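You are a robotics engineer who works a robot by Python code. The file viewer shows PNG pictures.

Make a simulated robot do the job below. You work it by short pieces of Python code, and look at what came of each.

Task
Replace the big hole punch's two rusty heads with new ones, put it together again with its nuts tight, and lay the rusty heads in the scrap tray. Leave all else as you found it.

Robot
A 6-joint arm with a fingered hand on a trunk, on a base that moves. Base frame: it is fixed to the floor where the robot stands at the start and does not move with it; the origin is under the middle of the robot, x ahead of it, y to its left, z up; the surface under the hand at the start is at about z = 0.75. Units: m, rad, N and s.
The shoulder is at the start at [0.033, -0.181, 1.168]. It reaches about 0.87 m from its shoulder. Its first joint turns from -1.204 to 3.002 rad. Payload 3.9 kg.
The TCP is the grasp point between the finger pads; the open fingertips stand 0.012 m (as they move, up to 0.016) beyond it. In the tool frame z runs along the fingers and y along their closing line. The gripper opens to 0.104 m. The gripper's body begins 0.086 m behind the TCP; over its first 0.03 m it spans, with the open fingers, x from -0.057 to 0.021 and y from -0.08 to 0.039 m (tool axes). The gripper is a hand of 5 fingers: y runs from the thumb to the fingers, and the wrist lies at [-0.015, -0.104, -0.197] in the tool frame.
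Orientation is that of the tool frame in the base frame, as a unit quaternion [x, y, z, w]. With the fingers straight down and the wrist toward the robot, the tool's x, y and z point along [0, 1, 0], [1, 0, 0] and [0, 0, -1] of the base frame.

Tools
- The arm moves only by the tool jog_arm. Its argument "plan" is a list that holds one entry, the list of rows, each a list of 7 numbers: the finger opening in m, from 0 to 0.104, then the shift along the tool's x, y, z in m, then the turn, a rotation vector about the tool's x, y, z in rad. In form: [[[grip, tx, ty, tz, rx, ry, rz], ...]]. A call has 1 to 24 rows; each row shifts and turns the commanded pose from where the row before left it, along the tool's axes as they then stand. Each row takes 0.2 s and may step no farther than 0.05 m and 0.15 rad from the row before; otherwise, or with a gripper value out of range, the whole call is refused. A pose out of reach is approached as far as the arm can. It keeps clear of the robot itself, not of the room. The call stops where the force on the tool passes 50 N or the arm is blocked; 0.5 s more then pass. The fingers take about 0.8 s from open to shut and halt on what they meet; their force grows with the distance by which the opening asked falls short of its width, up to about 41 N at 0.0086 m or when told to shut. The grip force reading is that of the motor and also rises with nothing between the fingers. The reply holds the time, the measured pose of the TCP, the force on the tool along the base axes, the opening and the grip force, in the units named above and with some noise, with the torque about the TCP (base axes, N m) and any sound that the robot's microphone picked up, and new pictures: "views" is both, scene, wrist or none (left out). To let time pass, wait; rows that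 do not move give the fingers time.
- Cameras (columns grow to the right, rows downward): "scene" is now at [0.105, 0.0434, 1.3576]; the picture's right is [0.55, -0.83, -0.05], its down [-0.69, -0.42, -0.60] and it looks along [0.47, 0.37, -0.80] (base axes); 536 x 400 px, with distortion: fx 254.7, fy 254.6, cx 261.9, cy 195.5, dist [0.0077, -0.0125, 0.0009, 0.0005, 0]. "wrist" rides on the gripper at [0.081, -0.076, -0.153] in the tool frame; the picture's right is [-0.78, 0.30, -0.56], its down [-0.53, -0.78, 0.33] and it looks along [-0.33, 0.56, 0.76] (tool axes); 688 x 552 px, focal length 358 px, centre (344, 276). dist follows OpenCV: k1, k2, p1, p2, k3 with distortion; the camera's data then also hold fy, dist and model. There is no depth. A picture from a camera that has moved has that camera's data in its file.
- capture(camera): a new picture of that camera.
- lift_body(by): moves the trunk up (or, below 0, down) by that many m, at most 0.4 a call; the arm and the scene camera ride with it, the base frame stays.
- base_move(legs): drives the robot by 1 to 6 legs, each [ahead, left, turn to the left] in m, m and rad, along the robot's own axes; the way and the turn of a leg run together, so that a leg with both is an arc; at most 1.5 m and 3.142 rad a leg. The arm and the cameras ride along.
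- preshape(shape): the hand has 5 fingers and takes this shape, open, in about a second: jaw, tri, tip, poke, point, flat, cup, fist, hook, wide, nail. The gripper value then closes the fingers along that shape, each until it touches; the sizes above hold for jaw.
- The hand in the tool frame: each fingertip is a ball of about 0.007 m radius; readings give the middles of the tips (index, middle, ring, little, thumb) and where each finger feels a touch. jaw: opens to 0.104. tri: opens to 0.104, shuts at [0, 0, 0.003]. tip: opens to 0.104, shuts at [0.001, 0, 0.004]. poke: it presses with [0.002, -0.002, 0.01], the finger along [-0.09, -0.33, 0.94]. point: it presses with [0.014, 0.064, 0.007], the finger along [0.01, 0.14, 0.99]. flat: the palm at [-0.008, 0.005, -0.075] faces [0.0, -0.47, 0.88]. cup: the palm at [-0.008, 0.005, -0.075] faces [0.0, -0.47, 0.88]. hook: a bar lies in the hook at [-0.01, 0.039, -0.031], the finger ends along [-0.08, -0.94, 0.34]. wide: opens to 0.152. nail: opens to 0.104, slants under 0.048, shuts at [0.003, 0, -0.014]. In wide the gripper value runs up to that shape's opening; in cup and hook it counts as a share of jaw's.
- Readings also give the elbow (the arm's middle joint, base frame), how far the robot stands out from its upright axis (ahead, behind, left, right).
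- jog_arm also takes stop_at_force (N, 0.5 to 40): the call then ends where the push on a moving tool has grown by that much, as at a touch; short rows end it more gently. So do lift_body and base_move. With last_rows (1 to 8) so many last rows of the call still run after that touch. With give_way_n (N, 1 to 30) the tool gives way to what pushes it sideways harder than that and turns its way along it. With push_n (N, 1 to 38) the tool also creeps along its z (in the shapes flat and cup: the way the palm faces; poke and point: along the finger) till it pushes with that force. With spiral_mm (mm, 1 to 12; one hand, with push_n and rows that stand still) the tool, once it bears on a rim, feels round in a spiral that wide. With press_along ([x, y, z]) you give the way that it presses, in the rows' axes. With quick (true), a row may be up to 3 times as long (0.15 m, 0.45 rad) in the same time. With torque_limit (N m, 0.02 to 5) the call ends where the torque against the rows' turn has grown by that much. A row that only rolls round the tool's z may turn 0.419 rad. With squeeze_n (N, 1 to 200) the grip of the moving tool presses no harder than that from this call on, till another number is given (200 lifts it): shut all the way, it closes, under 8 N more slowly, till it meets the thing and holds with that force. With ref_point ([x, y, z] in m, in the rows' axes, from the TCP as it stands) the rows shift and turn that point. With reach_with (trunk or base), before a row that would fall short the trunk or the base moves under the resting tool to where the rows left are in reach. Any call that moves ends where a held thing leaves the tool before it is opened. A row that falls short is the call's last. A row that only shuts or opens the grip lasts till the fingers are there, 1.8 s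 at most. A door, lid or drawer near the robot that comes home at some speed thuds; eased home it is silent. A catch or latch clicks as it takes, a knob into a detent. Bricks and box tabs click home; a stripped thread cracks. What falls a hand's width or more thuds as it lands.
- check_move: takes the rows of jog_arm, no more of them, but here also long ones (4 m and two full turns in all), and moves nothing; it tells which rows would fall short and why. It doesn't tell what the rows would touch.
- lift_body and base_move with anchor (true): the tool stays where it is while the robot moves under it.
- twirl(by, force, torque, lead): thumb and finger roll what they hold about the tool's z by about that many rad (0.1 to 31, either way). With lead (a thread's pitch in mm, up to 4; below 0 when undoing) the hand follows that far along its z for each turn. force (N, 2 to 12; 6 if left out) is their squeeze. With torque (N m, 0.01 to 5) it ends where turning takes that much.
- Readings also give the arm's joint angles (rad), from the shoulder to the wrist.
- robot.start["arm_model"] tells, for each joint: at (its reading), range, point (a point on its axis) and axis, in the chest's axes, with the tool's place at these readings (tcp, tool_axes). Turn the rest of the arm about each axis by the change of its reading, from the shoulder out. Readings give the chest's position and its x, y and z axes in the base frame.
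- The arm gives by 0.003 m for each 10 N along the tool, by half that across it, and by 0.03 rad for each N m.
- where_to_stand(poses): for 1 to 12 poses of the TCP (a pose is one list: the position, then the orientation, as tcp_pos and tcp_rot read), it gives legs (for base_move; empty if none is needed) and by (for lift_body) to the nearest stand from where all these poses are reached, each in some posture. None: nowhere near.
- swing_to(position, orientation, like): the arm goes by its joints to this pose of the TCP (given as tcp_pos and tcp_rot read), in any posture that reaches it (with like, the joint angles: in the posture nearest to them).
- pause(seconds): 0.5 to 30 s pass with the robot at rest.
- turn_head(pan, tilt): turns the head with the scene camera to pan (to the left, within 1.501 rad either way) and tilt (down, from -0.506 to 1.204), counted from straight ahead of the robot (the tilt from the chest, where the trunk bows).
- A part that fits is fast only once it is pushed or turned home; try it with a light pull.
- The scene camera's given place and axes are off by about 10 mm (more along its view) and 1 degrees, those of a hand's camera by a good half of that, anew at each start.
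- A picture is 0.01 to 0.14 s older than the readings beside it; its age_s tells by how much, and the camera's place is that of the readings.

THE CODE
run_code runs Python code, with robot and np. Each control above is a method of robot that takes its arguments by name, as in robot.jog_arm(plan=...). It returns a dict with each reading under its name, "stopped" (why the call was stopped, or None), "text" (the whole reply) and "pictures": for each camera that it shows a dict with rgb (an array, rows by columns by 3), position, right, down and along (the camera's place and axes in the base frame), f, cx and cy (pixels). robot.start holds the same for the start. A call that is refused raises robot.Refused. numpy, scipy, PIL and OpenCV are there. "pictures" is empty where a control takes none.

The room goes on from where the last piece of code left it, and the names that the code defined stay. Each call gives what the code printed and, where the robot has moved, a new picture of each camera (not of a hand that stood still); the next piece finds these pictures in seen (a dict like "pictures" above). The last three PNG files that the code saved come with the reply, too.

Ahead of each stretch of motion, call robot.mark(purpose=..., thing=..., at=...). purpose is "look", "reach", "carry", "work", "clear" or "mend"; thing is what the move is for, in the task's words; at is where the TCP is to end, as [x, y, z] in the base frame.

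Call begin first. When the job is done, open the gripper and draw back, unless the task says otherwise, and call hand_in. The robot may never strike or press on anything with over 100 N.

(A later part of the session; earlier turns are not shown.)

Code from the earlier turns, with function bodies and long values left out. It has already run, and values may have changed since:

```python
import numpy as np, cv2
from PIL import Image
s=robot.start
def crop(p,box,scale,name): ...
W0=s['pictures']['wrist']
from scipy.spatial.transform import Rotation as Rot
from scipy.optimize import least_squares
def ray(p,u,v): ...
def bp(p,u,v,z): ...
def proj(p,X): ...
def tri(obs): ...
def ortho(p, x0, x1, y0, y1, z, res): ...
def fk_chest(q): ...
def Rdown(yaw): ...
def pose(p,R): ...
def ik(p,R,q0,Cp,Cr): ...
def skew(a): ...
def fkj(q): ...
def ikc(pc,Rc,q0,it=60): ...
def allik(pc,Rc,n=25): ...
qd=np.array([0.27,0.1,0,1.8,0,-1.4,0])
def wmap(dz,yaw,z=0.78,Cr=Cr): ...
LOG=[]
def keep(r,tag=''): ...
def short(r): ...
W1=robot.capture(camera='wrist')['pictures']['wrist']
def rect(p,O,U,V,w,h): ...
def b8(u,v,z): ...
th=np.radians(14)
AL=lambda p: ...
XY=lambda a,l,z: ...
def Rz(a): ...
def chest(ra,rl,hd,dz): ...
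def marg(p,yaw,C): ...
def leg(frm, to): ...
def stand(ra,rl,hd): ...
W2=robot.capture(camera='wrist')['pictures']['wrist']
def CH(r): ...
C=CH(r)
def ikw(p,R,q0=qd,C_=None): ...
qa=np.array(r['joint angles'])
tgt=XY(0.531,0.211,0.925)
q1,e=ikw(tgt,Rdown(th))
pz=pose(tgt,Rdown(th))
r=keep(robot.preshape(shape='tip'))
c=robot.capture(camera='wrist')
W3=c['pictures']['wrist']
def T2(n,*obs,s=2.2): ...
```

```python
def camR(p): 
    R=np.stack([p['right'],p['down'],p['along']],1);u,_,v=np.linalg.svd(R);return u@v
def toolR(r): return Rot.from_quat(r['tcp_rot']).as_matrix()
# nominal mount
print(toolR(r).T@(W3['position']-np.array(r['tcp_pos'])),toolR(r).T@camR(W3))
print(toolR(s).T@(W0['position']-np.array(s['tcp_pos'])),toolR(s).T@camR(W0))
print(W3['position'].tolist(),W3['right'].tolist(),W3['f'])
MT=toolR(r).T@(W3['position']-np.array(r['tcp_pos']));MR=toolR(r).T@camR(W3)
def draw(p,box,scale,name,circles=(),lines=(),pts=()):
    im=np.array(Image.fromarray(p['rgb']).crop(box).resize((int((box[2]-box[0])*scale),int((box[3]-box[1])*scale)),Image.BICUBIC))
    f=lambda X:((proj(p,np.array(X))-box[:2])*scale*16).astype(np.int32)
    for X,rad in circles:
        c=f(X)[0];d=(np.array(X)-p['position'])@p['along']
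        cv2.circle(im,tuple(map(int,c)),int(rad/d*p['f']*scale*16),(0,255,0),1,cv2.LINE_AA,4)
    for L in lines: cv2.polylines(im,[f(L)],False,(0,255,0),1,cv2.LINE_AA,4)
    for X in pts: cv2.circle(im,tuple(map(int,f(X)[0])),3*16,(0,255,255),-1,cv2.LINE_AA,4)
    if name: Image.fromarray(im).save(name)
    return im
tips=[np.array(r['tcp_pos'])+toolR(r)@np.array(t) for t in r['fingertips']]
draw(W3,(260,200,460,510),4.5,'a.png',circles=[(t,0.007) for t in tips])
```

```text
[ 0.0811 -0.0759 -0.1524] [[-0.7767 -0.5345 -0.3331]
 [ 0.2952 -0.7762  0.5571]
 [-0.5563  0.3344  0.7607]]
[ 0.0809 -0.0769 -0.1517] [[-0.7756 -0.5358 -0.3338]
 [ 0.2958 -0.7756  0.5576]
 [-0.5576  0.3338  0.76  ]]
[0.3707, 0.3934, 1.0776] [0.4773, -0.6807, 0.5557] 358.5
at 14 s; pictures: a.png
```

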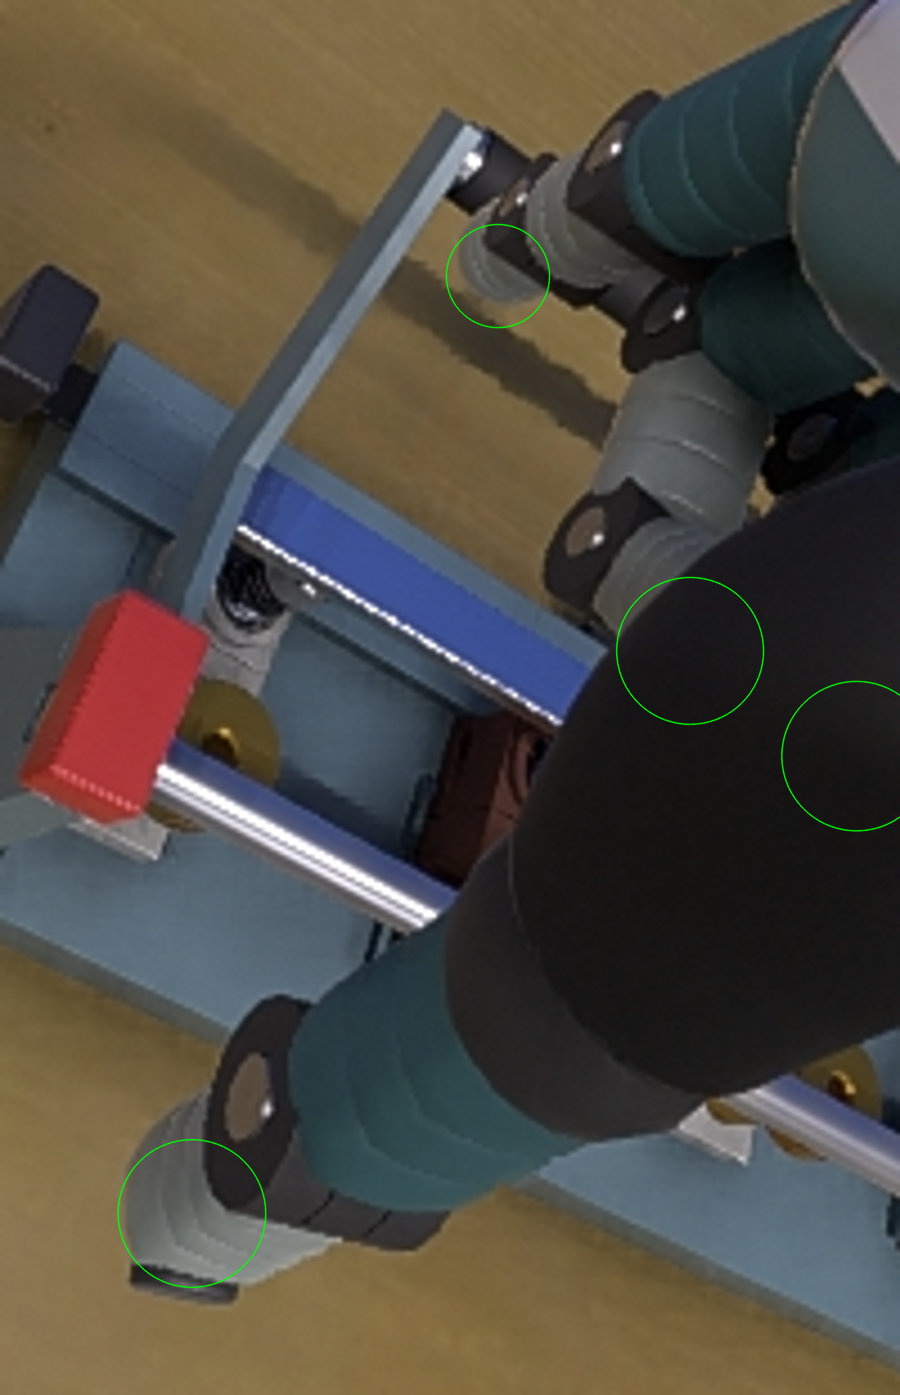

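```python
cs=[robot.capture(camera='wrist')['pictures']['wrist'] for i in range(4)]
for c in cs: print(c['position'],c['right'],c['along'])
PICS={'W2':W2,'W3':W3};STAND={'W2':0,'W3':0};OBS=[]
def ob(pic,box0,scale,**kw):
    for n,(u,v) in kw.items(): OBS.append((n,pic,box0[0]+u/scale,box0[1]+v/scale))
ob('W2',(30,250),6,capL1=(359,660),capL2=(470,742),capL3=(232,968),capL4=(108,882),baseBL=(808,330),stepL=(645,483),nut1=(620,908),speckA=(876,43),levTipL=(1103,113),seamFL=(291,1064))
ob('W3',(215,200),7,capL1=(517,920),capL2=(638,992),capL3=(530,1262),capL4=(393,1194),baseBL=(501,531),stepL=(408,724),nut1=(659,1165),speckA=(391,198),levTipL=(1037,195),seamFL=(279,1410))
ob('W2',(0,0),2.2,boardBR=(539,287),restA1=(75,470),restA2=(111,503),restA3=(37,546),speckW=(843,444),nut3=(627,1131))
ob('W3',(0,0),2.2,boardBR=(641,187),restA1=(318,446),restA2=(360,473),restA3=(311,527),speckW=(930,319))
ob('W3',(410,390),7,nut3=(257,362))
TOOLOBS=[((0.0004,0.0578,0.002),260+511/4.5,200+252/4.5,2.5),((-0.0003,-0.06,0.0014),260+198/4.5,200+1213/4.5,3.0)]
MOUNT=np.zeros(6);SOFF={0:np.zeros(4)}
def corr(p,m=None,so=None):
    m=MOUNT if m is None else m
    R=camR(p);pos=np.array(p['position'])+R@m[:3];R=R@cv2.Rodrigues(m[3:].copy())[0]
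    if so is not None and np.any(so):
        Q=Rz(so[3]);c0=XY(0.55,0.2,0);pos=Q@(pos-c0)+c0+so[:3];R=Q@R
    q=dict(p);q.update(position=pos,right=R[:,0],down=R[:,1],along=R[:,2]);return q
TCAM=dict(position=np.array([0.081,-0.0763,-0.1523]),right=MR[:,0],down=MR[:,1],along=MR[:,2],f=358.5,cx=344.,cy=276.)
EXTRA=[]
def ba(verbose=True,sig=0.4):
    global MOUNT,PTS
    cnt={}
    for o in OBS: cnt[o[0]]=cnt.get(o[0],0)+1
    names=[n for n in cnt if cnt[n]>=2];obs=[o for o in OBS if o[0] in names]
    sts=sorted(set(STAND.values())-{0})
    X0=[tri([(corr(PICS[p],so=SOFF.get(STAND[p])),u,v) for n2,p,u,v in obs if n2==n])[0] for n in names]
    x0=np.r_[MOUNT,np.ravel([SOFF.get(k,np.zeros(4)) for k in sts]),np.ravel(X0)];ns=6+4*len(sts)
    byp={}
    for n,p,u,v in obs: byp.setdefault(p,[]).append((names.index(n),u,v))
    byp={p:np.array(v) for p,v in byp.items()}
    def f(x):
        m=x[:6];X=x[ns:].reshape(-1,3);so={k:x[6+4*i:10+4*i] for i,k in enumerate(sts)};res=[]
        for p,a in byp.items(): res.append(((proj(corr(PICS[p],m,so.get(STAND[p])),X[a[:,0].astype(int)])-a[:,1:])/sig).ravel())
        tc=corr(TCAM,m)
        for t,u,v,sg in TOOLOBS: res.append((proj(tc,np.array(t))[0]-[u,v])/sg)
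        res.append(m[:3]/0.005);res.append(m[3:]/0.009)
        for k in sts: res.append(so[k]/[0.01,0.01,0.0005,0.01])
        D=dict(zip(names,X))
        for g in EXTRA: res.append(np.atleast_1d(g(D,m)))
        return np.concatenate(res)
    R=least_squares(f,x0,loss='soft_l1',f_scale=2.0,x_scale=0.001)
    MOUNT=R.x[:6].copy();PTS=dict(zip(names,R.x[ns:].reshape(-1,3)))
    for i,k in enumerate(sts): SOFF[k]=R.x[6+4*i:10+4*i].copy()
    cov=np.linalg.inv(R.jac.T@R.jac);sd=np.sqrt(np.diag(cov))
    print('mount',MOUNT,'sd',sd[:6]);print('soff',SOFF)
    bad=[]
    for p,a in byp.items():
        e=proj(corr(PICS[p],so=SOFF.get(STAND[p])),np.array([PTS[names[int(i)]] for i in a[:,0]]))-a[:,1:]
        bad+=[(names[int(i)],p,np.round(x,1).tolist()) for i,x in zip(a[:,0],e) if np.abs(x).max()>1.2]
    print('big residuals',bad)
    if verbose:
        for i,n in enumerate(names):
            if verbose is True or any(n.startswith(v) for v in verbose): print(n,AL(PTS[n]),np.round(sd[ns+3*i:ns+3*i+3]*1000,1))
EXTRA.append(lambda D,m:[(D['nut1'][2]-D['nut3'][2])/0.0005,(D['speckA'][2]-D['speckW'][2])/0.003,(D['capL1'][2]-D['capL3'][2])/0.0005,(np.linalg.norm(D['nut1']-D['nut3'])-0.16)/0.003])
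ba()
```

```text
[0.3707 0.3934 1.0776] [ 0.4773 -0.6807  0.5557] [ 0.6183 -0.1892 -0.7628]
[0.3707 0.3934 1.0776] [ 0.4773 -0.6807  0.5557] [ 0.6183 -0.1892 -0.7628]
[0.3707 0.3934 1.0776] [ 0.4773 -0.6807  0.5557] [ 0.6183 -0.1892 -0.7628]
[0.3707 0.3934 1.0776] [ 0.4773 -0.6807  0.5557] [ 0.6183 -0.1892 -0.7628]
mount [ 0.0008  0.0019  0.0049 -0.0023 -0.0046  0.0195] sd [0.0012 0.0019 0.0027 0.0071 0.0034 0.003 ]
soff {0: array([0., 0., 0., 0.])}
big residuals []
capL1 [0.5496 0.2185 0.8551] [1.3 1.4 2.7]
capL2 [0.5496 0.2039 0.8545] [1.4 1.4 2.7]
capL3 [0.5209 0.2044 0.8551] [1.4 1.5 2.7]
capL4 [0.5209 0.219  0.8549] [1.4 1.5 2.7]
baseBL [0.6319 0.2181 0.7778] [1.5 1.6 3.1]
stepL [0.599  0.2182 0.7785] [1.5 1.6 3. ]
nut1 [0.5491 0.1788 0.8156] [1.5 1.5 2.7]
speckA [0.6885 0.2496 0.7504] [1.5 1.6 3.5]
levTipL [0.6454 0.2036 0.8792] [1.4 1.3 2.7]
seamFL [0.5172 0.1954 0.7724] [1.6 1.7 2.9]
boardBR [0.8918 0.3175 0.7606] [2.5 2.  4.2]
restA1 [0.625  0.3541 0.7686] [1.2 1.4 3.4]
restA2 [0.6241 0.3365 0.7683] [1.3 1.4 3.4]
restA3 [0.5948 0.3381 0.7661] [1.2 1.4 3.4]
speckW [1.0114 0.0957 0.7518] [3.8 2.8 4.3]
nut3 [0.5474 0.0208 0.8156] [2.1 1.9 2.7]
at 14 s; pictures: none, as the robot has not moved
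```

```python
from scipy.spatial.transform import Slerp
class St: pass
S=St();S.r=r;S.grip=0.104
MTs=[];
def upd(r,tag=''):
    keep(r,tag);S.r=r;S.p=np.array(r['tcp_pos']);S.R=toolR(r)
    w=r['pictures'].get('wrist') if r.get('pictures') else None
    if w is not None:
        MTs.append((toolR(r).T@(w['position']-np.array(r['tcp_pos'])),Rot.from_matrix(toolR(r).T@camR(w)).as_rotvec()))
    return r
upd(r)
def rep(r):
    R=toolR(r);yaw=np.degrees(np.arctan2(R[1,1],R[0,1])-th);F=np.array(r['force']);Tq=np.array(r['ft_torque'])
    print('t',r['clock'],'stop',r['stopped'],'| al',AL(np.array(r['tcp_pos'])),'yaw %.1f'%yaw,'tilt',np.round(AL(R[:,2])[:2],3),'F',np.round(AL(F),1),'T',np.round(AL(Tq),2),'w',r['grip_width'],'gf',r['grip_force'],'q',r['joint angles'])
    known={'clock','tcp_pos','tcp_rot','force','ft_torque','grip_width','grip_force','shape','fingertips','joint angles','elbow','trunk travel left (down, up)','robot x, y, heading','stands out','chest position','chest axes','head pan, tilt'}
    for l in r['text'].split('\n'):
        if l.split(':')[0] not in known: print('   >',l)
def rows_from(poses,grips,p0=None,R0=None):
    p=S.p if p0 is None else p0;R=S.R if R0 is None else R0;rows=[]
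    for (pn,Rn),g in zip(poses,grips):
        rows.append([float(g)]+[float(x) for x in R.T@(pn-p)]+[float(x) for x in Rot.from_matrix(R.T@Rn).as_rotvec()]);p,R=pn,Rn
    return rows
def path(wps,step=0.04,rstep=0.12,rad=0.03,end=0.3,start=0.4,p0=None,R0=None):
    # wps: list of (pos,R); rounded corners, eased speed
    P=[S.p if p0 is None else p0]+[np.array(w[0],float) for w in wps];RR=[S.R if R0 is None else R0]+[w[1] for w in wps]
    sl=Slerp(np.arange(len(P)),Rot.from_matrix(np.array(RR)))
    pts=[P[0]];par=[0.]
    for i in range(1,len(P)-1):
        la,lb=np.linalg.norm(P[i]-P[i-1]),np.linalg.norm(P[i+1]-P[i]);fa,fb=min(0.45,rad/max(la,1e-9)),min(0.45,rad/max(lb,1e-9))
        A=P[i]+(P[i-1]-P[i])*fa;B=P[i]+(P[i+1]-P[i])*fb
        for t in np.linspace(0,1,12): pts.append((1-t)**2*A+2*t*(1-t)*P[i]+t*t*B);par.append((1-t)**2*(i-fa)+2*t*(1-t)*i+t*t*(i+fb))
    pts.append(P[-1]);par.append(len(P)-1.);pts=np.array(pts);par=np.array(par)
    Rs=sl(par);da=(Rs[:-1].inv()*Rs[1:]).magnitude()
    cost=np.r_[0,np.cumsum(np.maximum(np.linalg.norm(np.diff(pts,axis=0),axis=1)/step,da/rstep)+1e-9)]
    n=1
    while True:
        k=np.arange(n);v=np.minimum(1,np.minimum(start*(k+1),end*(n-k)))
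        if v.sum()>=cost[-1]:break
        n+=1
    c=np.cumsum(v)/v.sum()*cost[-1]
    return [(np.array([np.interp(x,cost,pts[:,j]) for j in range(3)]),sl(min(np.interp(x,cost,par),par[-1])).as_matrix()) for x in c]
def go(wps,grip=None,views='wrist',gfrom=0,check=False,pk={},**kw):
    ps=path(wps,**pk);g=S.grip if grip is None else grip
    grips=[S.grip if i<gfrom else g for i in range(len(ps))]
    rows=rows_from(ps,grips)
    if check: print(len(rows),robot.check_move(plan=[rows[:24]])['text']);return
    assert len(rows)<=24,len(rows)
    if views: kw['views']=views
    r=upd(robot.jog_arm(plan=[rows],**kw));S.grip=g;rep(r);return r
def jog(rows,views='wrist',**kw):
    if views: kw['views']=views
    r=upd(robot.jog_arm(plan=[[[float(x) for x in row] for row in rows]],**kw));S.grip=rows[-1][0];rep(r);return r
def RY(deg): return Rdown(th+np.radians(deg))
def wp(a,l,z,yaw): return (XY(a,l,z),RY(yaw))
def W(name,st=None):
    p=S.r['pictures']['wrist'];PICS[name]=p;STAND[name]=S.st if st is None else st;return p
S.st=0
def mark(purpose,thing,a,l,z): robot.mark(purpose=purpose,thing=thing,at=[float(x) for x in XY(a,l,z)])
mark('reach','left red cap',0.5352,0.2118,0.852)
r=go([wp(0.5352,0.2118,0.878,-0.7)],grip=0.048);print(r['fingertips'])
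W4=W('W4')
tips=[S.p+S.R@np.array(t) for t in r['fingertips']]
draw(corr(W4),(200,190,440,450),6,'a.png',circles=[(t,0.007) for t in (tips[0],tips[4])],pts=list(PTS.values()))
```

```text
t 15.2 stop None | al [0.5363 0.2127 0.8789] yaw -0.5 tilt [0.003 0.002] F [-1.  -0.4 -0.2] T [ 0.01 -0.01 -0.02] w 0.043 gf 0.0 q [0.161, 0.552, 0.0, 1.965, 0.344, -1.424, 0.407]
   > joints allow a turn about the tool's z of: [1.571, -1.745]
[[0.0003, 0.026, 0.003], [-0.0093, -0.0043, -0.0481], [-0.0251, -0.0071, -0.0554], [-0.0364, -0.007, -0.0618], [-0.0003, -0.0283, 0.0017]]
at 15 s; pictures: scene, wrist, a.png
```

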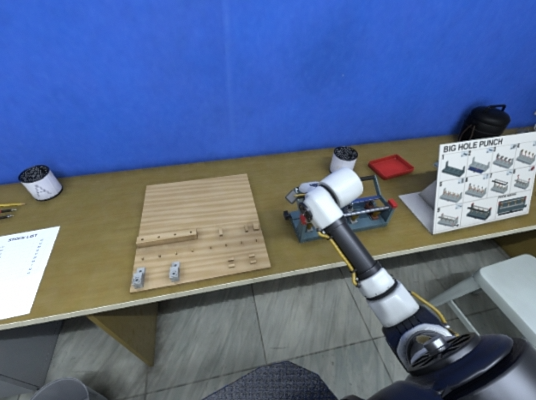

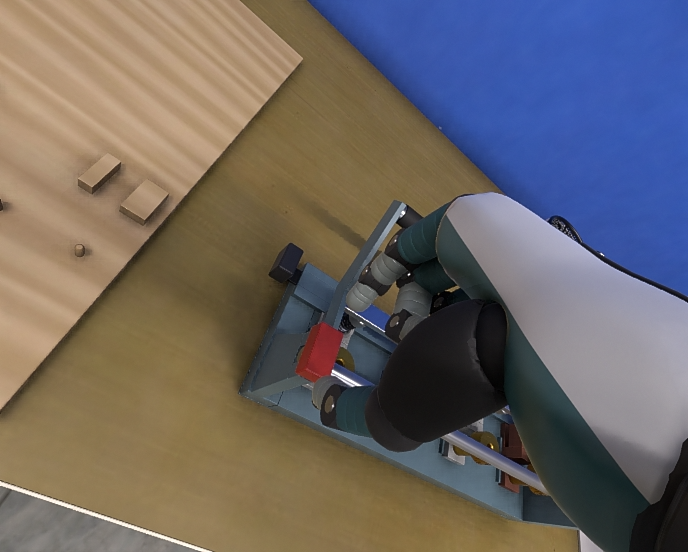

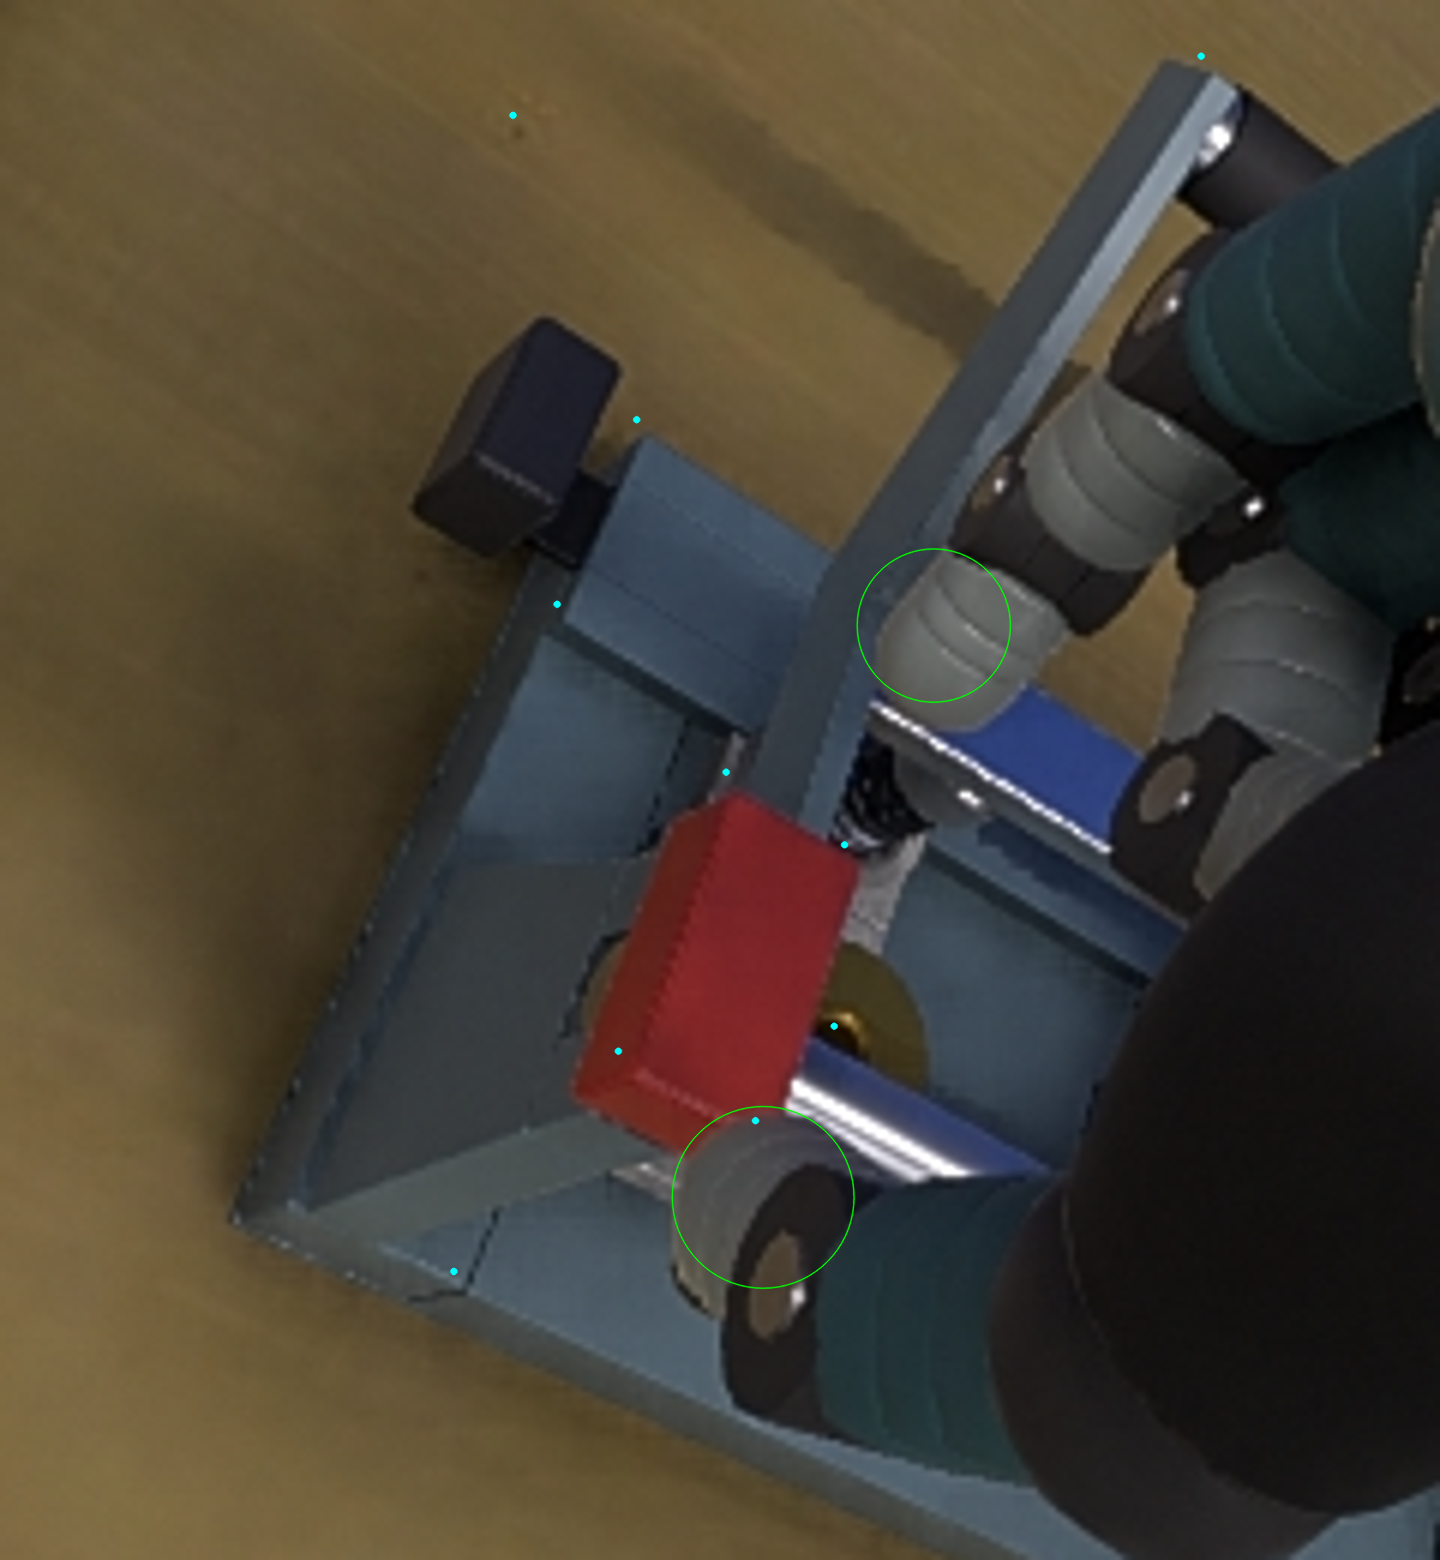

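```python
def cap(name=None):
    p=robot.capture(camera='wrist')['pictures']['wrist']
    if name: PICS[name]=p;STAND[name]=S.st
    return p
W4b=cap('W4')
print(W4['position'],W4b['position'],W4['age_s'],W4b['age_s'],W4['along'],W4b['along'])
draw(corr(W4b),(200,190,440,450),6,'a.png',circles=[(t,0.007) for t in (tips[0],tips[4])],pts=list(PTS.values()))
```

```text
[0.3743 0.3947 1.0298] [0.3743 0.3947 1.0298] 0.048 0.048 [ 0.6202 -0.1956 -0.7597] [ 0.6202 -0.1956 -0.7597]
at 15 s; pictures: a.png
```

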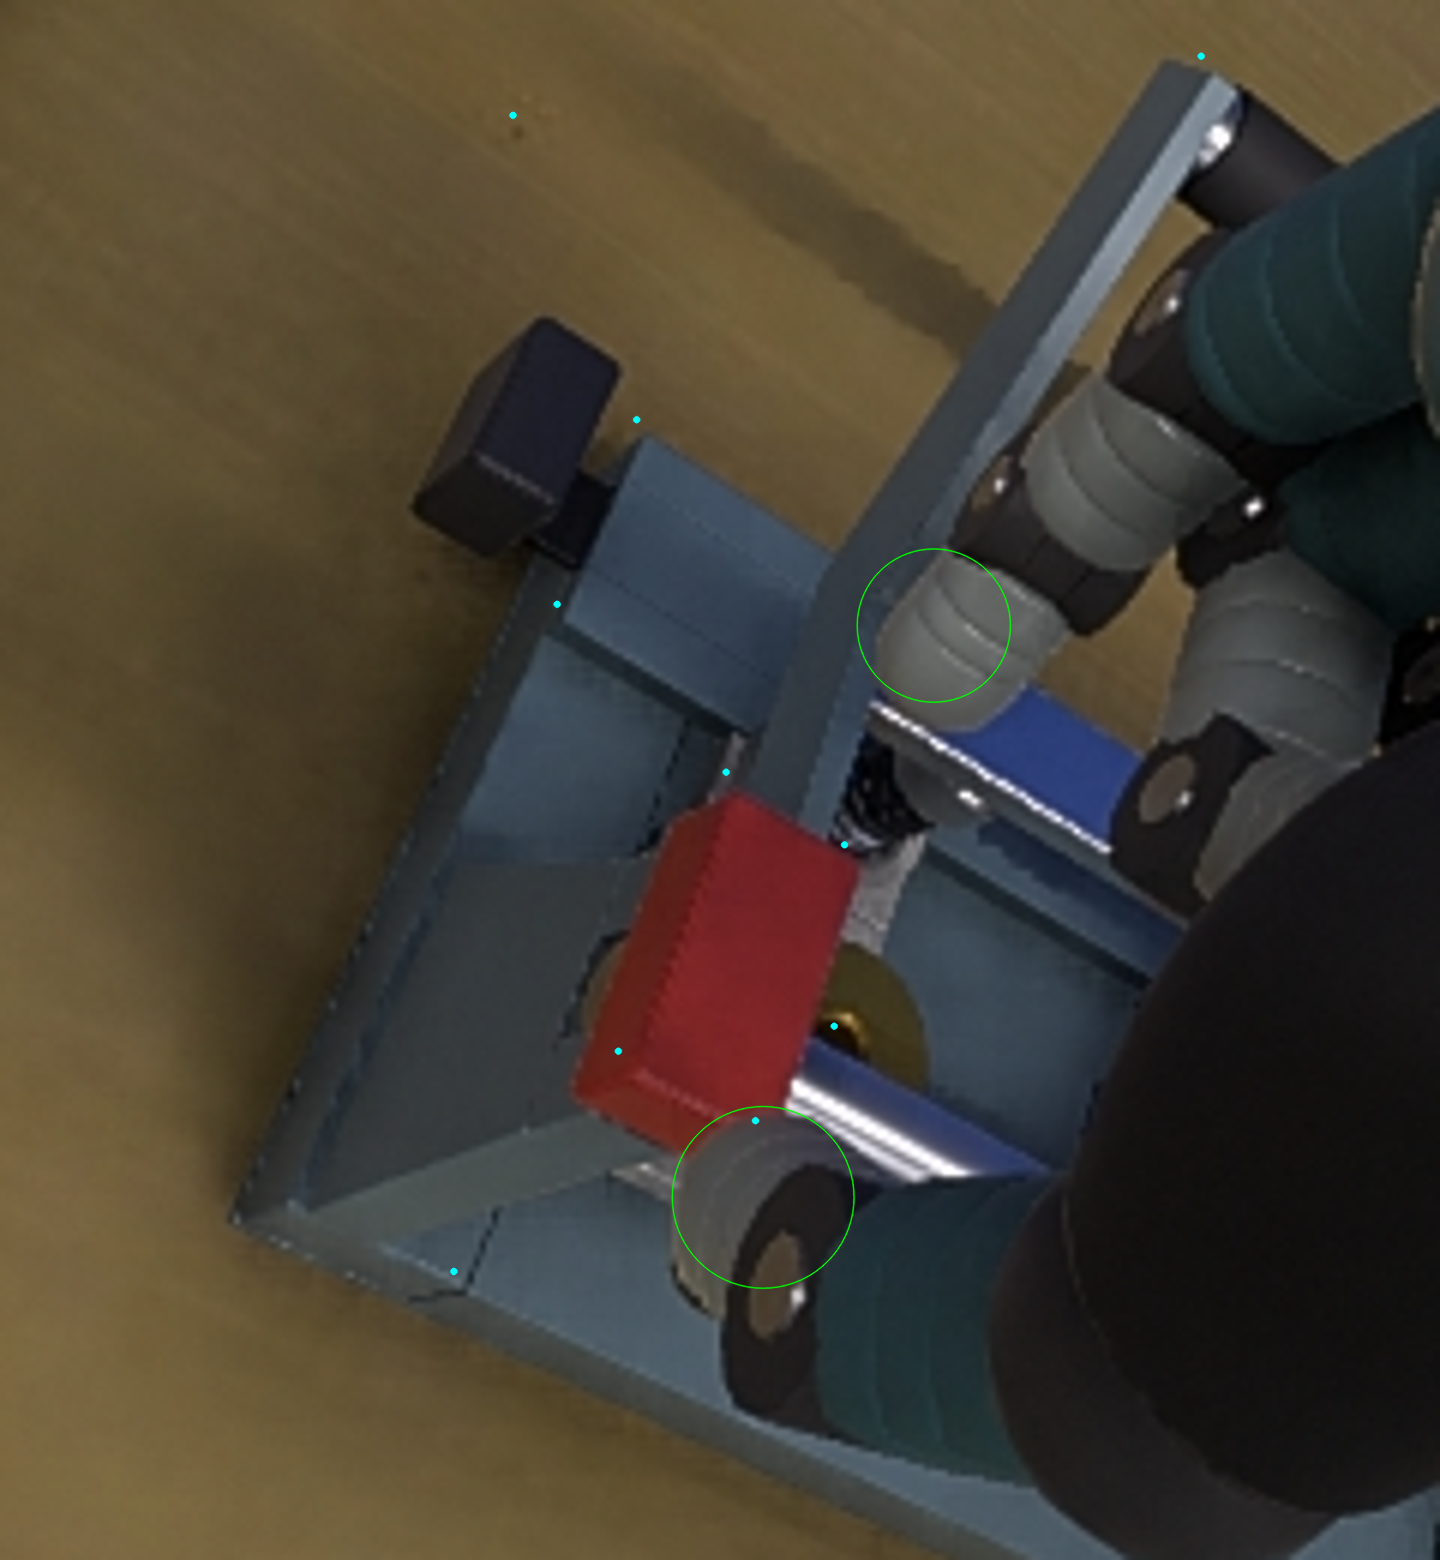

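```python
ob('W4',(200,190),6,capL1=(737,794),capL2=(858,869),capL4=(634,1074),baseBL=(646,437),stepL=(565,620),nut1=(838,1040),speckA=(517,131),levTipL=(1212,75),seamFL=(465,1290),baseFLb=(233,1221))
ob('W3',(215,200),7,baseFLb=(45,1333))
im=draw(corr(W4b),(60,40,320,270),5,'a.png',pts=list(PTS.values()))
crop(W3,(60,60,320,290),5,'b.png')
ba()
```

```text
mount [-0.0018 -0.0085  0.0046 -0.0498  0.0097  0.014 ] sd [0.0013 0.0017 0.0028 0.0038 0.0031 0.0032]
soff {0: array([0., 0., 0., 0.])}
big residuals [('nut3', 'W3', [-1.4, -0.2])]
capL1 [0.5485 0.2169 0.8556] [1.4 1.5 2.8]
capL2 [0.5479 0.2022 0.8556] [1.5 1.5 2.8]
capL3 [0.5194 0.2034 0.8557] [1.5 1.6 2.8]
capL4 [0.5198 0.2181 0.8564] [1.4 1.6 2.8]
baseBL [0.6292 0.2116 0.7742] [1.6 1.4 3. ]
stepL [0.5963 0.2127 0.7755] [1.5 1.5 3. ]
nut1 [0.5459 0.176  0.8165] [1.6 1.6 2.8]
speckA [0.6877 0.241  0.7413] [1.6 1.3 3.1]
levTipL [0.6445 0.2002 0.8778] [1.4 1.2 2.7]
seamFL [0.513  0.1915 0.7724] [1.6 1.8 3. ]
boardBR [0.8962 0.3048 0.7435] [2.5 1.4 3.7]
restA1 [0.6268 0.3495 0.758 ] [1.3 1.3 3.3]
restA2 [0.6254 0.3316 0.7584] [1.3 1.4 3.3]
restA3 [0.5958 0.334  0.7565] [1.3 1.4 3.3]
speckW [1.0116 0.0761 0.7381] [4.1 1.8 3.7]
nut3 [0.5405 0.0143 0.817 ] [2.2 1.9 2.8]
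baseFLb [0.5091 0.2228 0.7781] [2.5 2.6 9.2]
at 15 s; pictures: a.png, b.png
```

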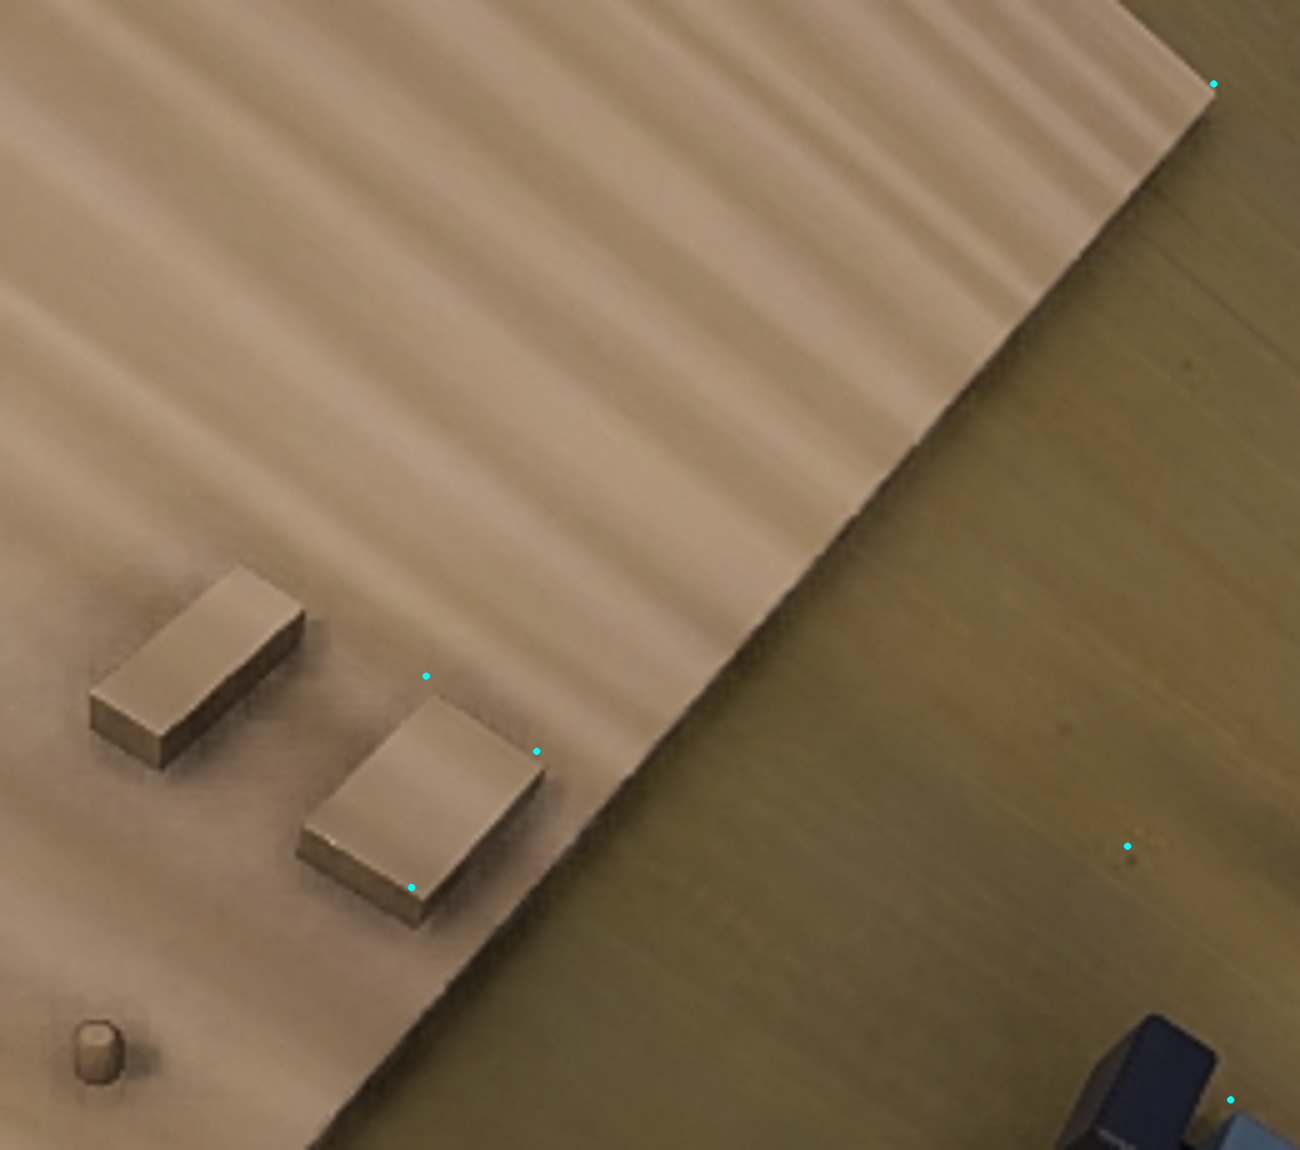

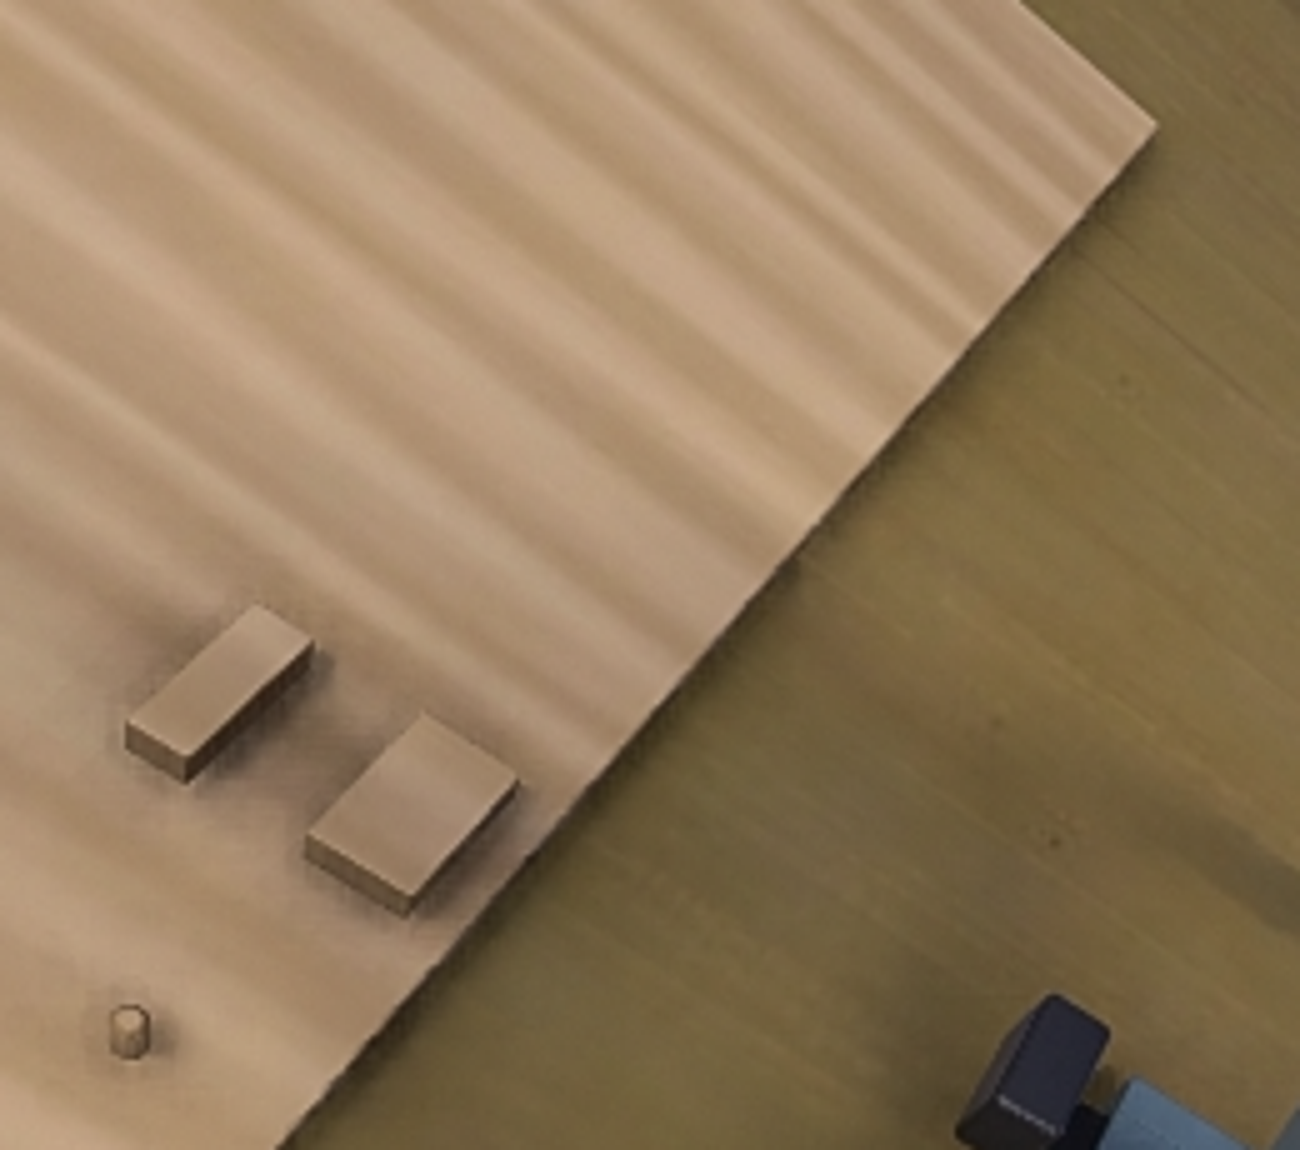

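```python
print(MTs)
from scipy.sparse import lil_matrix
ob('W4',(60,40),5,boardBR=(1217,95),restA1=(437,695),restA2=(545,768),restA3=(421,902),restA4=(300,830),restB1=(240,565),restB2=(305,610),restB3=(160,737),restB4=(90,693),peg8=(98,1034),speckB=(1187,365))
OBS[:]=[o for o in OBS if not(o[1]=='W3' and o[0] in('boardBR','restA1','restA2','restA3'))]
ob('W3',(60,60),5,boardBR=(1159,126),restA1=(424,714),restA2=(518,778),restA3=(410,898),restA4=(306,835),restB1=(259,604),restB2=(314,644),restB3=(186,758),restB4=(126,722),peg8=(129,1017),speckB=(1124,380))
PERR={};PSIG={}
def corr(p,m=None,so=None,pe=None):
    m=MOUNT if m is None else m
    R=camR(p);pos=np.array(p['position'])+R@m[:3];R=R@cv2.Rodrigues(m[3:].copy())[0]
    if pe is not None: pos=pos+pe[:3];R=cv2.Rodrigues(pe[3:].copy())[0]@R
    if so is not None and np.any(so):
        Q=Rz(so[3]);c0=XY(0.55,0.2,0);pos=Q@(pos-c0)+c0+so[:3];R=Q@R
    q=dict(p);q.update(position=pos,right=R[:,0],down=R[:,1],along=R[:,2]);return q
def cam(n): return corr(PICS[n],so=SOFF.get(STAND[n]),pe=PERR.get(n))
SP,SR=0.0007,0.002
def ba(verbose=True,sig=0.4):
    global MOUNT,PTS
    cnt={}
    for o in OBS: cnt[o[0]]=cnt.get(o[0],0)+1
    names=[n for n in cnt if cnt[n]>=2];obs=[o for o in OBS if o[0] in names];ni={n:i for i,n in enumerate(names)}
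    byp={}
    for n,p,u,v in obs: byp.setdefault(p,[]).append((ni[n],u,v))
    byp={p:np.array(v) for p,v in byp.items()};pn=list(byp)
    sts=sorted(set(STAND[p] for p in pn)-{0})
    X0=[PTS[n] if n in PTS else tri([(cam(p),u,v) for n2,p,u,v in obs if n2==n])[0] for n in names]
    n1=6+4*len(sts);ns=n1+6*len(pn)
    x=np.r_[MOUNT,np.ravel([SOFF.get(k,np.zeros(4)) for k in sts]),np.ravel([PERR.get(p,np.zeros(6)) for p in pn]),np.ravel(X0)]
    def fpic(x,j):
        p=pn[j];a=byp[p];k=STAND[p];so=x[6+4*sts.index(k):10+4*sts.index(k)] if k else None
        return ((proj(corr(PICS[p],x[:6],so,x[n1+6*j:n1+6*j+6]),x[ns:].reshape(-1,3)[a[:,0].astype(int)])-a[:,1:])/sig).ravel()
    def frest(x):
        m=x[:6];res=[];tc=corr(TCAM,m)
        for t,u,v,sg in TOOLOBS: res.append((proj(tc,np.array(t))[0]-[u,v])/sg)
        D=dict(zip(names,x[ns:].reshape(-1,3)))
        for g in EXTRA: res.append(np.atleast_1d(g(D,m)))
        return np.concatenate(res)
    pw=np.r_[[1/0.004]*3,[1/0.008]*3,np.tile([100,100,2000,100.],len(sts)),np.ravel([np.r_[[1/SP]*3,[1/SR]*3]/PSIG.get(p,1) for p in pn]),np.zeros(3*len(names))]
    h=1e-6
    for it in range(6):
        H=np.diag(pw**2+1e-6);g=pw**2*x;chi=0
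        for j,p in enumerate(pn):
            r0=fpic(x,j);k=STAND[p];ids=byp[p][:,0].astype(int)
            cols=list(range(6))+(list(range(6+4*sts.index(k),10+4*sts.index(k))) if k else [])+list(range(n1+6*j,n1+6*j+6))
            J=np.zeros((len(r0),len(x)))
            for c in cols: y=x.copy();y[c]+=h;J[:,c]=(fpic(y,j)-r0)/h
            for d in range(3):
                y=x.copy();y[ns+d::3]+=h;dd=(fpic(y,j)-r0)/h
                J[np.arange(len(r0)),ns+3*np.repeat(ids,2)+d]=dd
            w=1/np.sqrt(1+(r0/2)**2);H+=J.T@(J*w[:,None]);g+=J.T@(w*r0);chi+=(r0**2).sum()
        r0=frest(x);J=np.zeros((len(r0),len(x)))
        for c in list(range(6))+list(range(ns,len(x))): y=x.copy();y[c]+=h;J[:,c]=(frest(y)-r0)/h
        H+=J.T@J;g+=J.T@r0
        dx=-np.linalg.solve(H,g);x=x+dx
        if np.abs(dx).max()<2e-5:break
    MOUNT=x[:6].copy();PTS=dict(zip(names,x[ns:].reshape(-1,3).copy()))
    for i,k in enumerate(sts): SOFF[k]=x[6+4*i:10+4*i].copy()
    for j,p in enumerate(pn): PERR[p]=x[n1+6*j:n1+6*j+6].copy()
    sd=np.sqrt(np.diag(np.linalg.inv(H)))
    print('mount',MOUNT,'sd',sd[:6],'chi',round(chi),2*len(obs),'extra',np.round(r0,1));print('soff',{k:v for k,v in SOFF.items() if k})
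    bad=[]
    for j,p in enumerate(pn):
        e=fpic(x,j).reshape(-1,2)*sig
        bad+=[(names[int(i)],p,np.round(v,1).tolist()) for i,v in zip(byp[p][:,0],e) if np.abs(v).max()>1.2]
    print('big residuals',bad)
    for p in pn[-5:]: print(p,np.round(AL(PERR[p][:3])*1000,1),np.round(AL(PERR[p][3:])*1000,1))
    if verbose:
        for i,n in enumerate(names):
            if verbose is True or any(n.startswith(v) for v in verbose): print(n,AL(PTS[n]),np.round(sd[ns+3*i:ns+3*i+3]*1000,1))
PSIG['W2']=2
EXTRA.append(lambda D,m:[(D['restA1'][2]-D['restA3'][2])/0.0003,(D['speckA'][2]-D['speckB'][2])/0.001,(D['baseBL'][2]-D['stepL'][2])/0.0003])
MOUNT=np.zeros(6);ba()
```

```text
[(array([ 0.0794, -0.0779, -0.1509]), array([-0.6772,  0.6705,  2.5072]))]
mount [ 0.0005  0.0013  0.0035 -0.0027 -0.0066  0.007 ] sd [0.0013 0.0017 0.0024 0.0063 0.005  0.0056] chi 27 122 extra [-0.3  0.4  0.2 -0.2 -0.5 -0.1 -0.2 -0.2  0.3  0.1 -0.1]
soff {}
big residuals []
W2 [0.9 0.7 0.2] [-1.2  0.5 -1.5]
W3 [-0.5 -1.   0. ] [0.1 0.6 0.3]
W4 [ 0.3  0.8 -0.1] [ 0.6 -0.7 -0.2]
capL1 [0.5483 0.2182 0.8556] [1.6 1.4 2.9]
capL2 [0.5483 0.2035 0.8552] [1.6 1.5 2.9]
capL3 [0.5197 0.2038 0.8557] [1.5 1.5 2.9]
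capL4 [0.5195 0.2184 0.8558] [1.5 1.5 2.9]
baseBL [0.6303 0.2179 0.7776] [2.3 1.7 3.6]
stepL [0.5977 0.2178 0.7776] [2.  1.6 3.6]
nut1 [0.5482 0.1783 0.8156] [1.8 1.6 3.2]
speckA [0.6877 0.2501 0.7475] [2.8 1.9 4.2]
levTipL [0.6444 0.2043 0.8794] [2.2 1.5 2.8]
seamFL [0.5156 0.1941 0.7728] [1.7 1.7 3.6]
boardBR [0.8913 0.3202 0.757 ] [5.1 3.3 4.8]
restA1 [0.6227 0.3544 0.766 ] [2.3 2.1 4. ]
restA2 [0.6217 0.3367 0.7662] [2.2 2.  4. ]
restA3 [0.592  0.3376 0.7659] [2.  1.9 4. ]
speckW [1.0153 0.0979 0.7477] [8.  3.7 5.1]
nut3 [0.548  0.019  0.8159] [2.4 2.6 3.2]
baseFLb [0.5133 0.2214 0.7651] [2.8 2.4 9.7]
restA4 [0.5948 0.3566 0.7604] [3.8 3.3 8.7]
restB1 [0.6238 0.3838 0.7658] [3.8 3.6 7.2]
restB2 [0.6209 0.3729 0.7696] [3.8 3.4 7.2]
restB3 [0.5937 0.3755 0.7654] [3.4 3.5 7.9]
restB4 [0.593  0.3843 0.7674] [3.3 3.6 7.6]
peg8 [0.5544 0.3575 0.7612] [ 3.2  3.5 10.4]
speckB [0.817  0.2919 0.7475] [4.3 2.8 4.3]
at 15 s; pictures: none, as the robot has not moved
```

```python
def rel(r,w): return toolR(r).T@(w['position']-np.array(r['tcp_pos'])),Rot.from_matrix(toolR(r).T@camR(w)@MR.T).as_rotvec()
rr={t:x for t,x in LOG}
for n,r_,w in (('W0',s,W0),('W1',LOG[0][1],W1),('W2',LOG[2][1],W2),('W3',LOG[4][1],W3),('W4',S.r,W4)):
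    c=CH(r_);p,R,_,_=fkj(np.array(r_['joint angles']));p=c[0]+c[1]@p;R=c[1]@R
    print(n,*rel(r_,w),'| fk',R.T@(w['position']-p),Rot.from_matrix(R.T@camR(w)@MR.T).as_rotvec())
print(S.r['text']);print(seen['wrist']['position'],seen['wrist']['along'],seen['wrist']['age_s'])
```

```text
W0 [ 0.0809 -0.0769 -0.1517] [-0.0003 -0.0016 -0.0009] | fk [ 0.0752 -0.0752 -0.1495] [ 0.0008  0.0024 -0.0021]
W1 [ 0.0814 -0.0769 -0.1512] [ 0.0014 -0.002  -0.0005] | fk [ 0.0747 -0.0747 -0.1489] [ 0.004   0.0039 -0.0004]
W2 [ 0.0795 -0.0789 -0.152 ] [ 0.0018 -0.0027 -0.0019] | fk [ 0.0745 -0.076  -0.1488] [0.0024 0.002  0.    ]
W3 [ 0.0811 -0.0759 -0.1524] [0. 0. 0.] | fk [ 0.0794 -0.0743 -0.1495] [0.0047 0.0027 0.0004]
W4 [ 0.0794 -0.0779 -0.1509] [ 0.0019 -0.0034  0.002 ] | fk [ 0.0779 -0.0755 -0.1488] [ 0.0066  0.0017 -0.0011]
clock: 15.2
tcp_pos: [0.4689, 0.3361, 0.8789]
tcp_rot: [0.619, 0.785, 0.002, 0.0]
force: [-0.9, -0.6, -0.2]
ft_torque: [0.01, -0.01, -0.02]
grip_width: 0.043
grip_force: 0.0
shape: tip
fingertips: [[0.0003, 0.026, 0.003], [-0.0093, -0.0043, -0.0481], [-0.0251, -0.0071, -0.0554], [-0.0364, -0.007, -0.0618], [-0.0003, -0.0283, 0.0017]]
joint angles: [0.161, 0.552, 0.0, 1.965, 0.344, -1.424, 0.407]
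elbow: [0.1049, 0.1822, 0.9526]
joints allow a turn about the tool's z of: [1.571, -1.745]
trunk travel left (down, up): [-0.333, 0.124]
robot x, y, heading: [-0.1269, 0.4655, 0.456]
stands out: [0.53, 0.308, 0.296, 0.446]
chest position: [-0.1416, 0.4521, 1.2298]
chest axes: [[0.8961, 0.4418, -0.0421], [-0.4421, 0.897, 0.0032], [0.0392, 0.0158, 0.9991]]
head pan, tilt: [-0.449, 0.75]
[0.3743 0.3947 1.0298] [ 0.6202 -0.1956 -0.7597] 0.048
at 15 s; pictures: none, as the robot has not moved
```

```python
def fromtcp(w,r):
    R=toolR(r);q=dict(w);Rc=R@MR
    q.update(position=np.array(r['tcp_pos'])+R@TCAM['position'],right=Rc[:,0],down=Rc[:,1],along=Rc[:,2],given=w,r=r);return q
GIV=dict(PICS)
PICS.update(W2=fromtcp(W2,LOG[2][1]),W3=fromtcp(W3,LOG[4][1]),W4=fromtcp(W4,S.r))
PSIG['W2']=1;PERR={};ba(verbose=['cap','nut','speck'])
```

```text
mount [ 0.0006  0.0016  0.0029 -0.0003 -0.0089  0.003 ] sd [0.0012 0.0016 0.0024 0.0062 0.0044 0.0048] chi 27 122 extra [-0.1  0.6  0.2 -0.4 -0.4 -0.1 -0.2 -0.5  0.3  0.1 -0.1]
soff {}
big residuals []
W2 [-0.1 -0.  -0. ] [-1.2  0.7  0.7]
W3 [ 0.5 -0.1  0.6] [ 2.1 -1.1  1.1]
W4 [-0.4  0.1 -0.6] [-0.4  0.3 -1.7]
capL1 [0.5487 0.2204 0.8574] [1.5 1.4 2.7]
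capL2 [0.5488 0.2057 0.857 ] [1.5 1.4 2.7]
capL3 [0.5203 0.2058 0.8575] [1.4 1.4 2.7]
capL4 [0.5201 0.2204 0.8577] [1.4 1.4 2.7]
nut1 [0.5488 0.1807 0.8176] [1.6 1.5 2.9]
speckA [0.6874 0.2531 0.7501] [2.2 1.8 3.7]
speckW [1.0137 0.1036 0.7505] [6.1 3.3 4.6]
nut3 [0.5494 0.0224 0.8178] [2.1 2.1 2.9]
speckB [0.816  0.2955 0.75  ] [3.4 2.5 3.8]
at 15 s; pictures: none, as the robot has not moved
```

```python
def corr(p,m=None,so=None,pe=None):
    m=MOUNT if m is None else m
    R=camR(p);pos=np.array(p['position'])+R@m[:3];R=R@cv2.Rodrigues(m[3:].copy())[0]
    if pe is not None:
        Q=cv2.Rodrigues(pe[3:].copy())[0];c0=np.array(p['r']['tcp_pos']);pos=Q@(pos-c0)+c0+pe[:3];R=Q@R
    if so is not None and np.any(so):
        Q=Rz(so[3]);c0=XY(0.55,0.2,0);pos=Q@(pos-c0)+c0+so[:3];R=Q@R
    q=dict(p);q.update(position=pos,right=R[:,0],down=R[:,1],along=R[:,2]);return q
SP,SR=0.0004,0.002
def W(name):
    w=S.r['pictures'].get('wrist') or robot.capture(camera='wrist')['pictures']['wrist']
    PICS[name]=fromtcp(w,S.r);STAND[name]=S.st;return cam(name)
def tips(r=None):
    r=r or S.r;return [np.array(r['tcp_pos'])+toolR(r)@np.array(r['fingertips'][i]) for i in (0,4)]
PERR={};ba(verbose=['capL'])
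r=go([wp(0.5355,0.2131,0.8535,0)],pk=dict(step=0.012),stop_at_force=6)
w=W('W5');print(r['fingertips'])
draw(w,(240,230,440,450),6,'a.png',circles=[(t,0.007) for t in tips()],pts=list(PTS.values()))
```

```text
mount [ 0.0005  0.0022  0.0025  0.0038 -0.0091  0.002 ] sd [0.0012 0.0016 0.0024 0.006  0.0037 0.0039] chi 27 122 extra [-0.   0.9  0.2 -0.4 -0.3 -0.3 -0.1 -0.6  0.3  0.1 -0.1]
soff {}
big residuals []
W2 [-0.2 -0.  -0. ] [-1.3  0.8  0.9]
W3 [0.7 0.1 0.4] [ 2.6 -1.3  1.2]
W4 [-0.5 -0.1 -0.4] [-0.9  0.1 -1.7]
capL1 [0.5487 0.2207 0.8578] [1.3 1.3 2.4]
capL2 [0.5488 0.206  0.8575] [1.3 1.3 2.4]
capL3 [0.5203 0.206  0.8579] [1.3 1.3 2.4]
capL4 [0.5201 0.2206 0.858 ] [1.3 1.3 2.4]
t 16.8 stop None | al [0.5358 0.2124 0.8517] yaw -0.0 tilt [0.004 0.001] F [ 0.2  0.1 -0.1] T [0.01 0.01 0.02] w 0.0473 gf 0.1 q [0.133, 0.522, 0.0, 1.918, 0.323, -1.356, 0.379]
   > joints allow a turn about the tool's z of: [1.745, -1.92]
[[-0.0002, 0.0304, 0.0019], [-0.009, -0.0032, -0.0467], [-0.0244, -0.0072, -0.0549], [-0.0364, -0.007, -0.0618], [0.0004, -0.0309, 0.0035]]
at 17 s; pictures: scene, wrist, a.png
```

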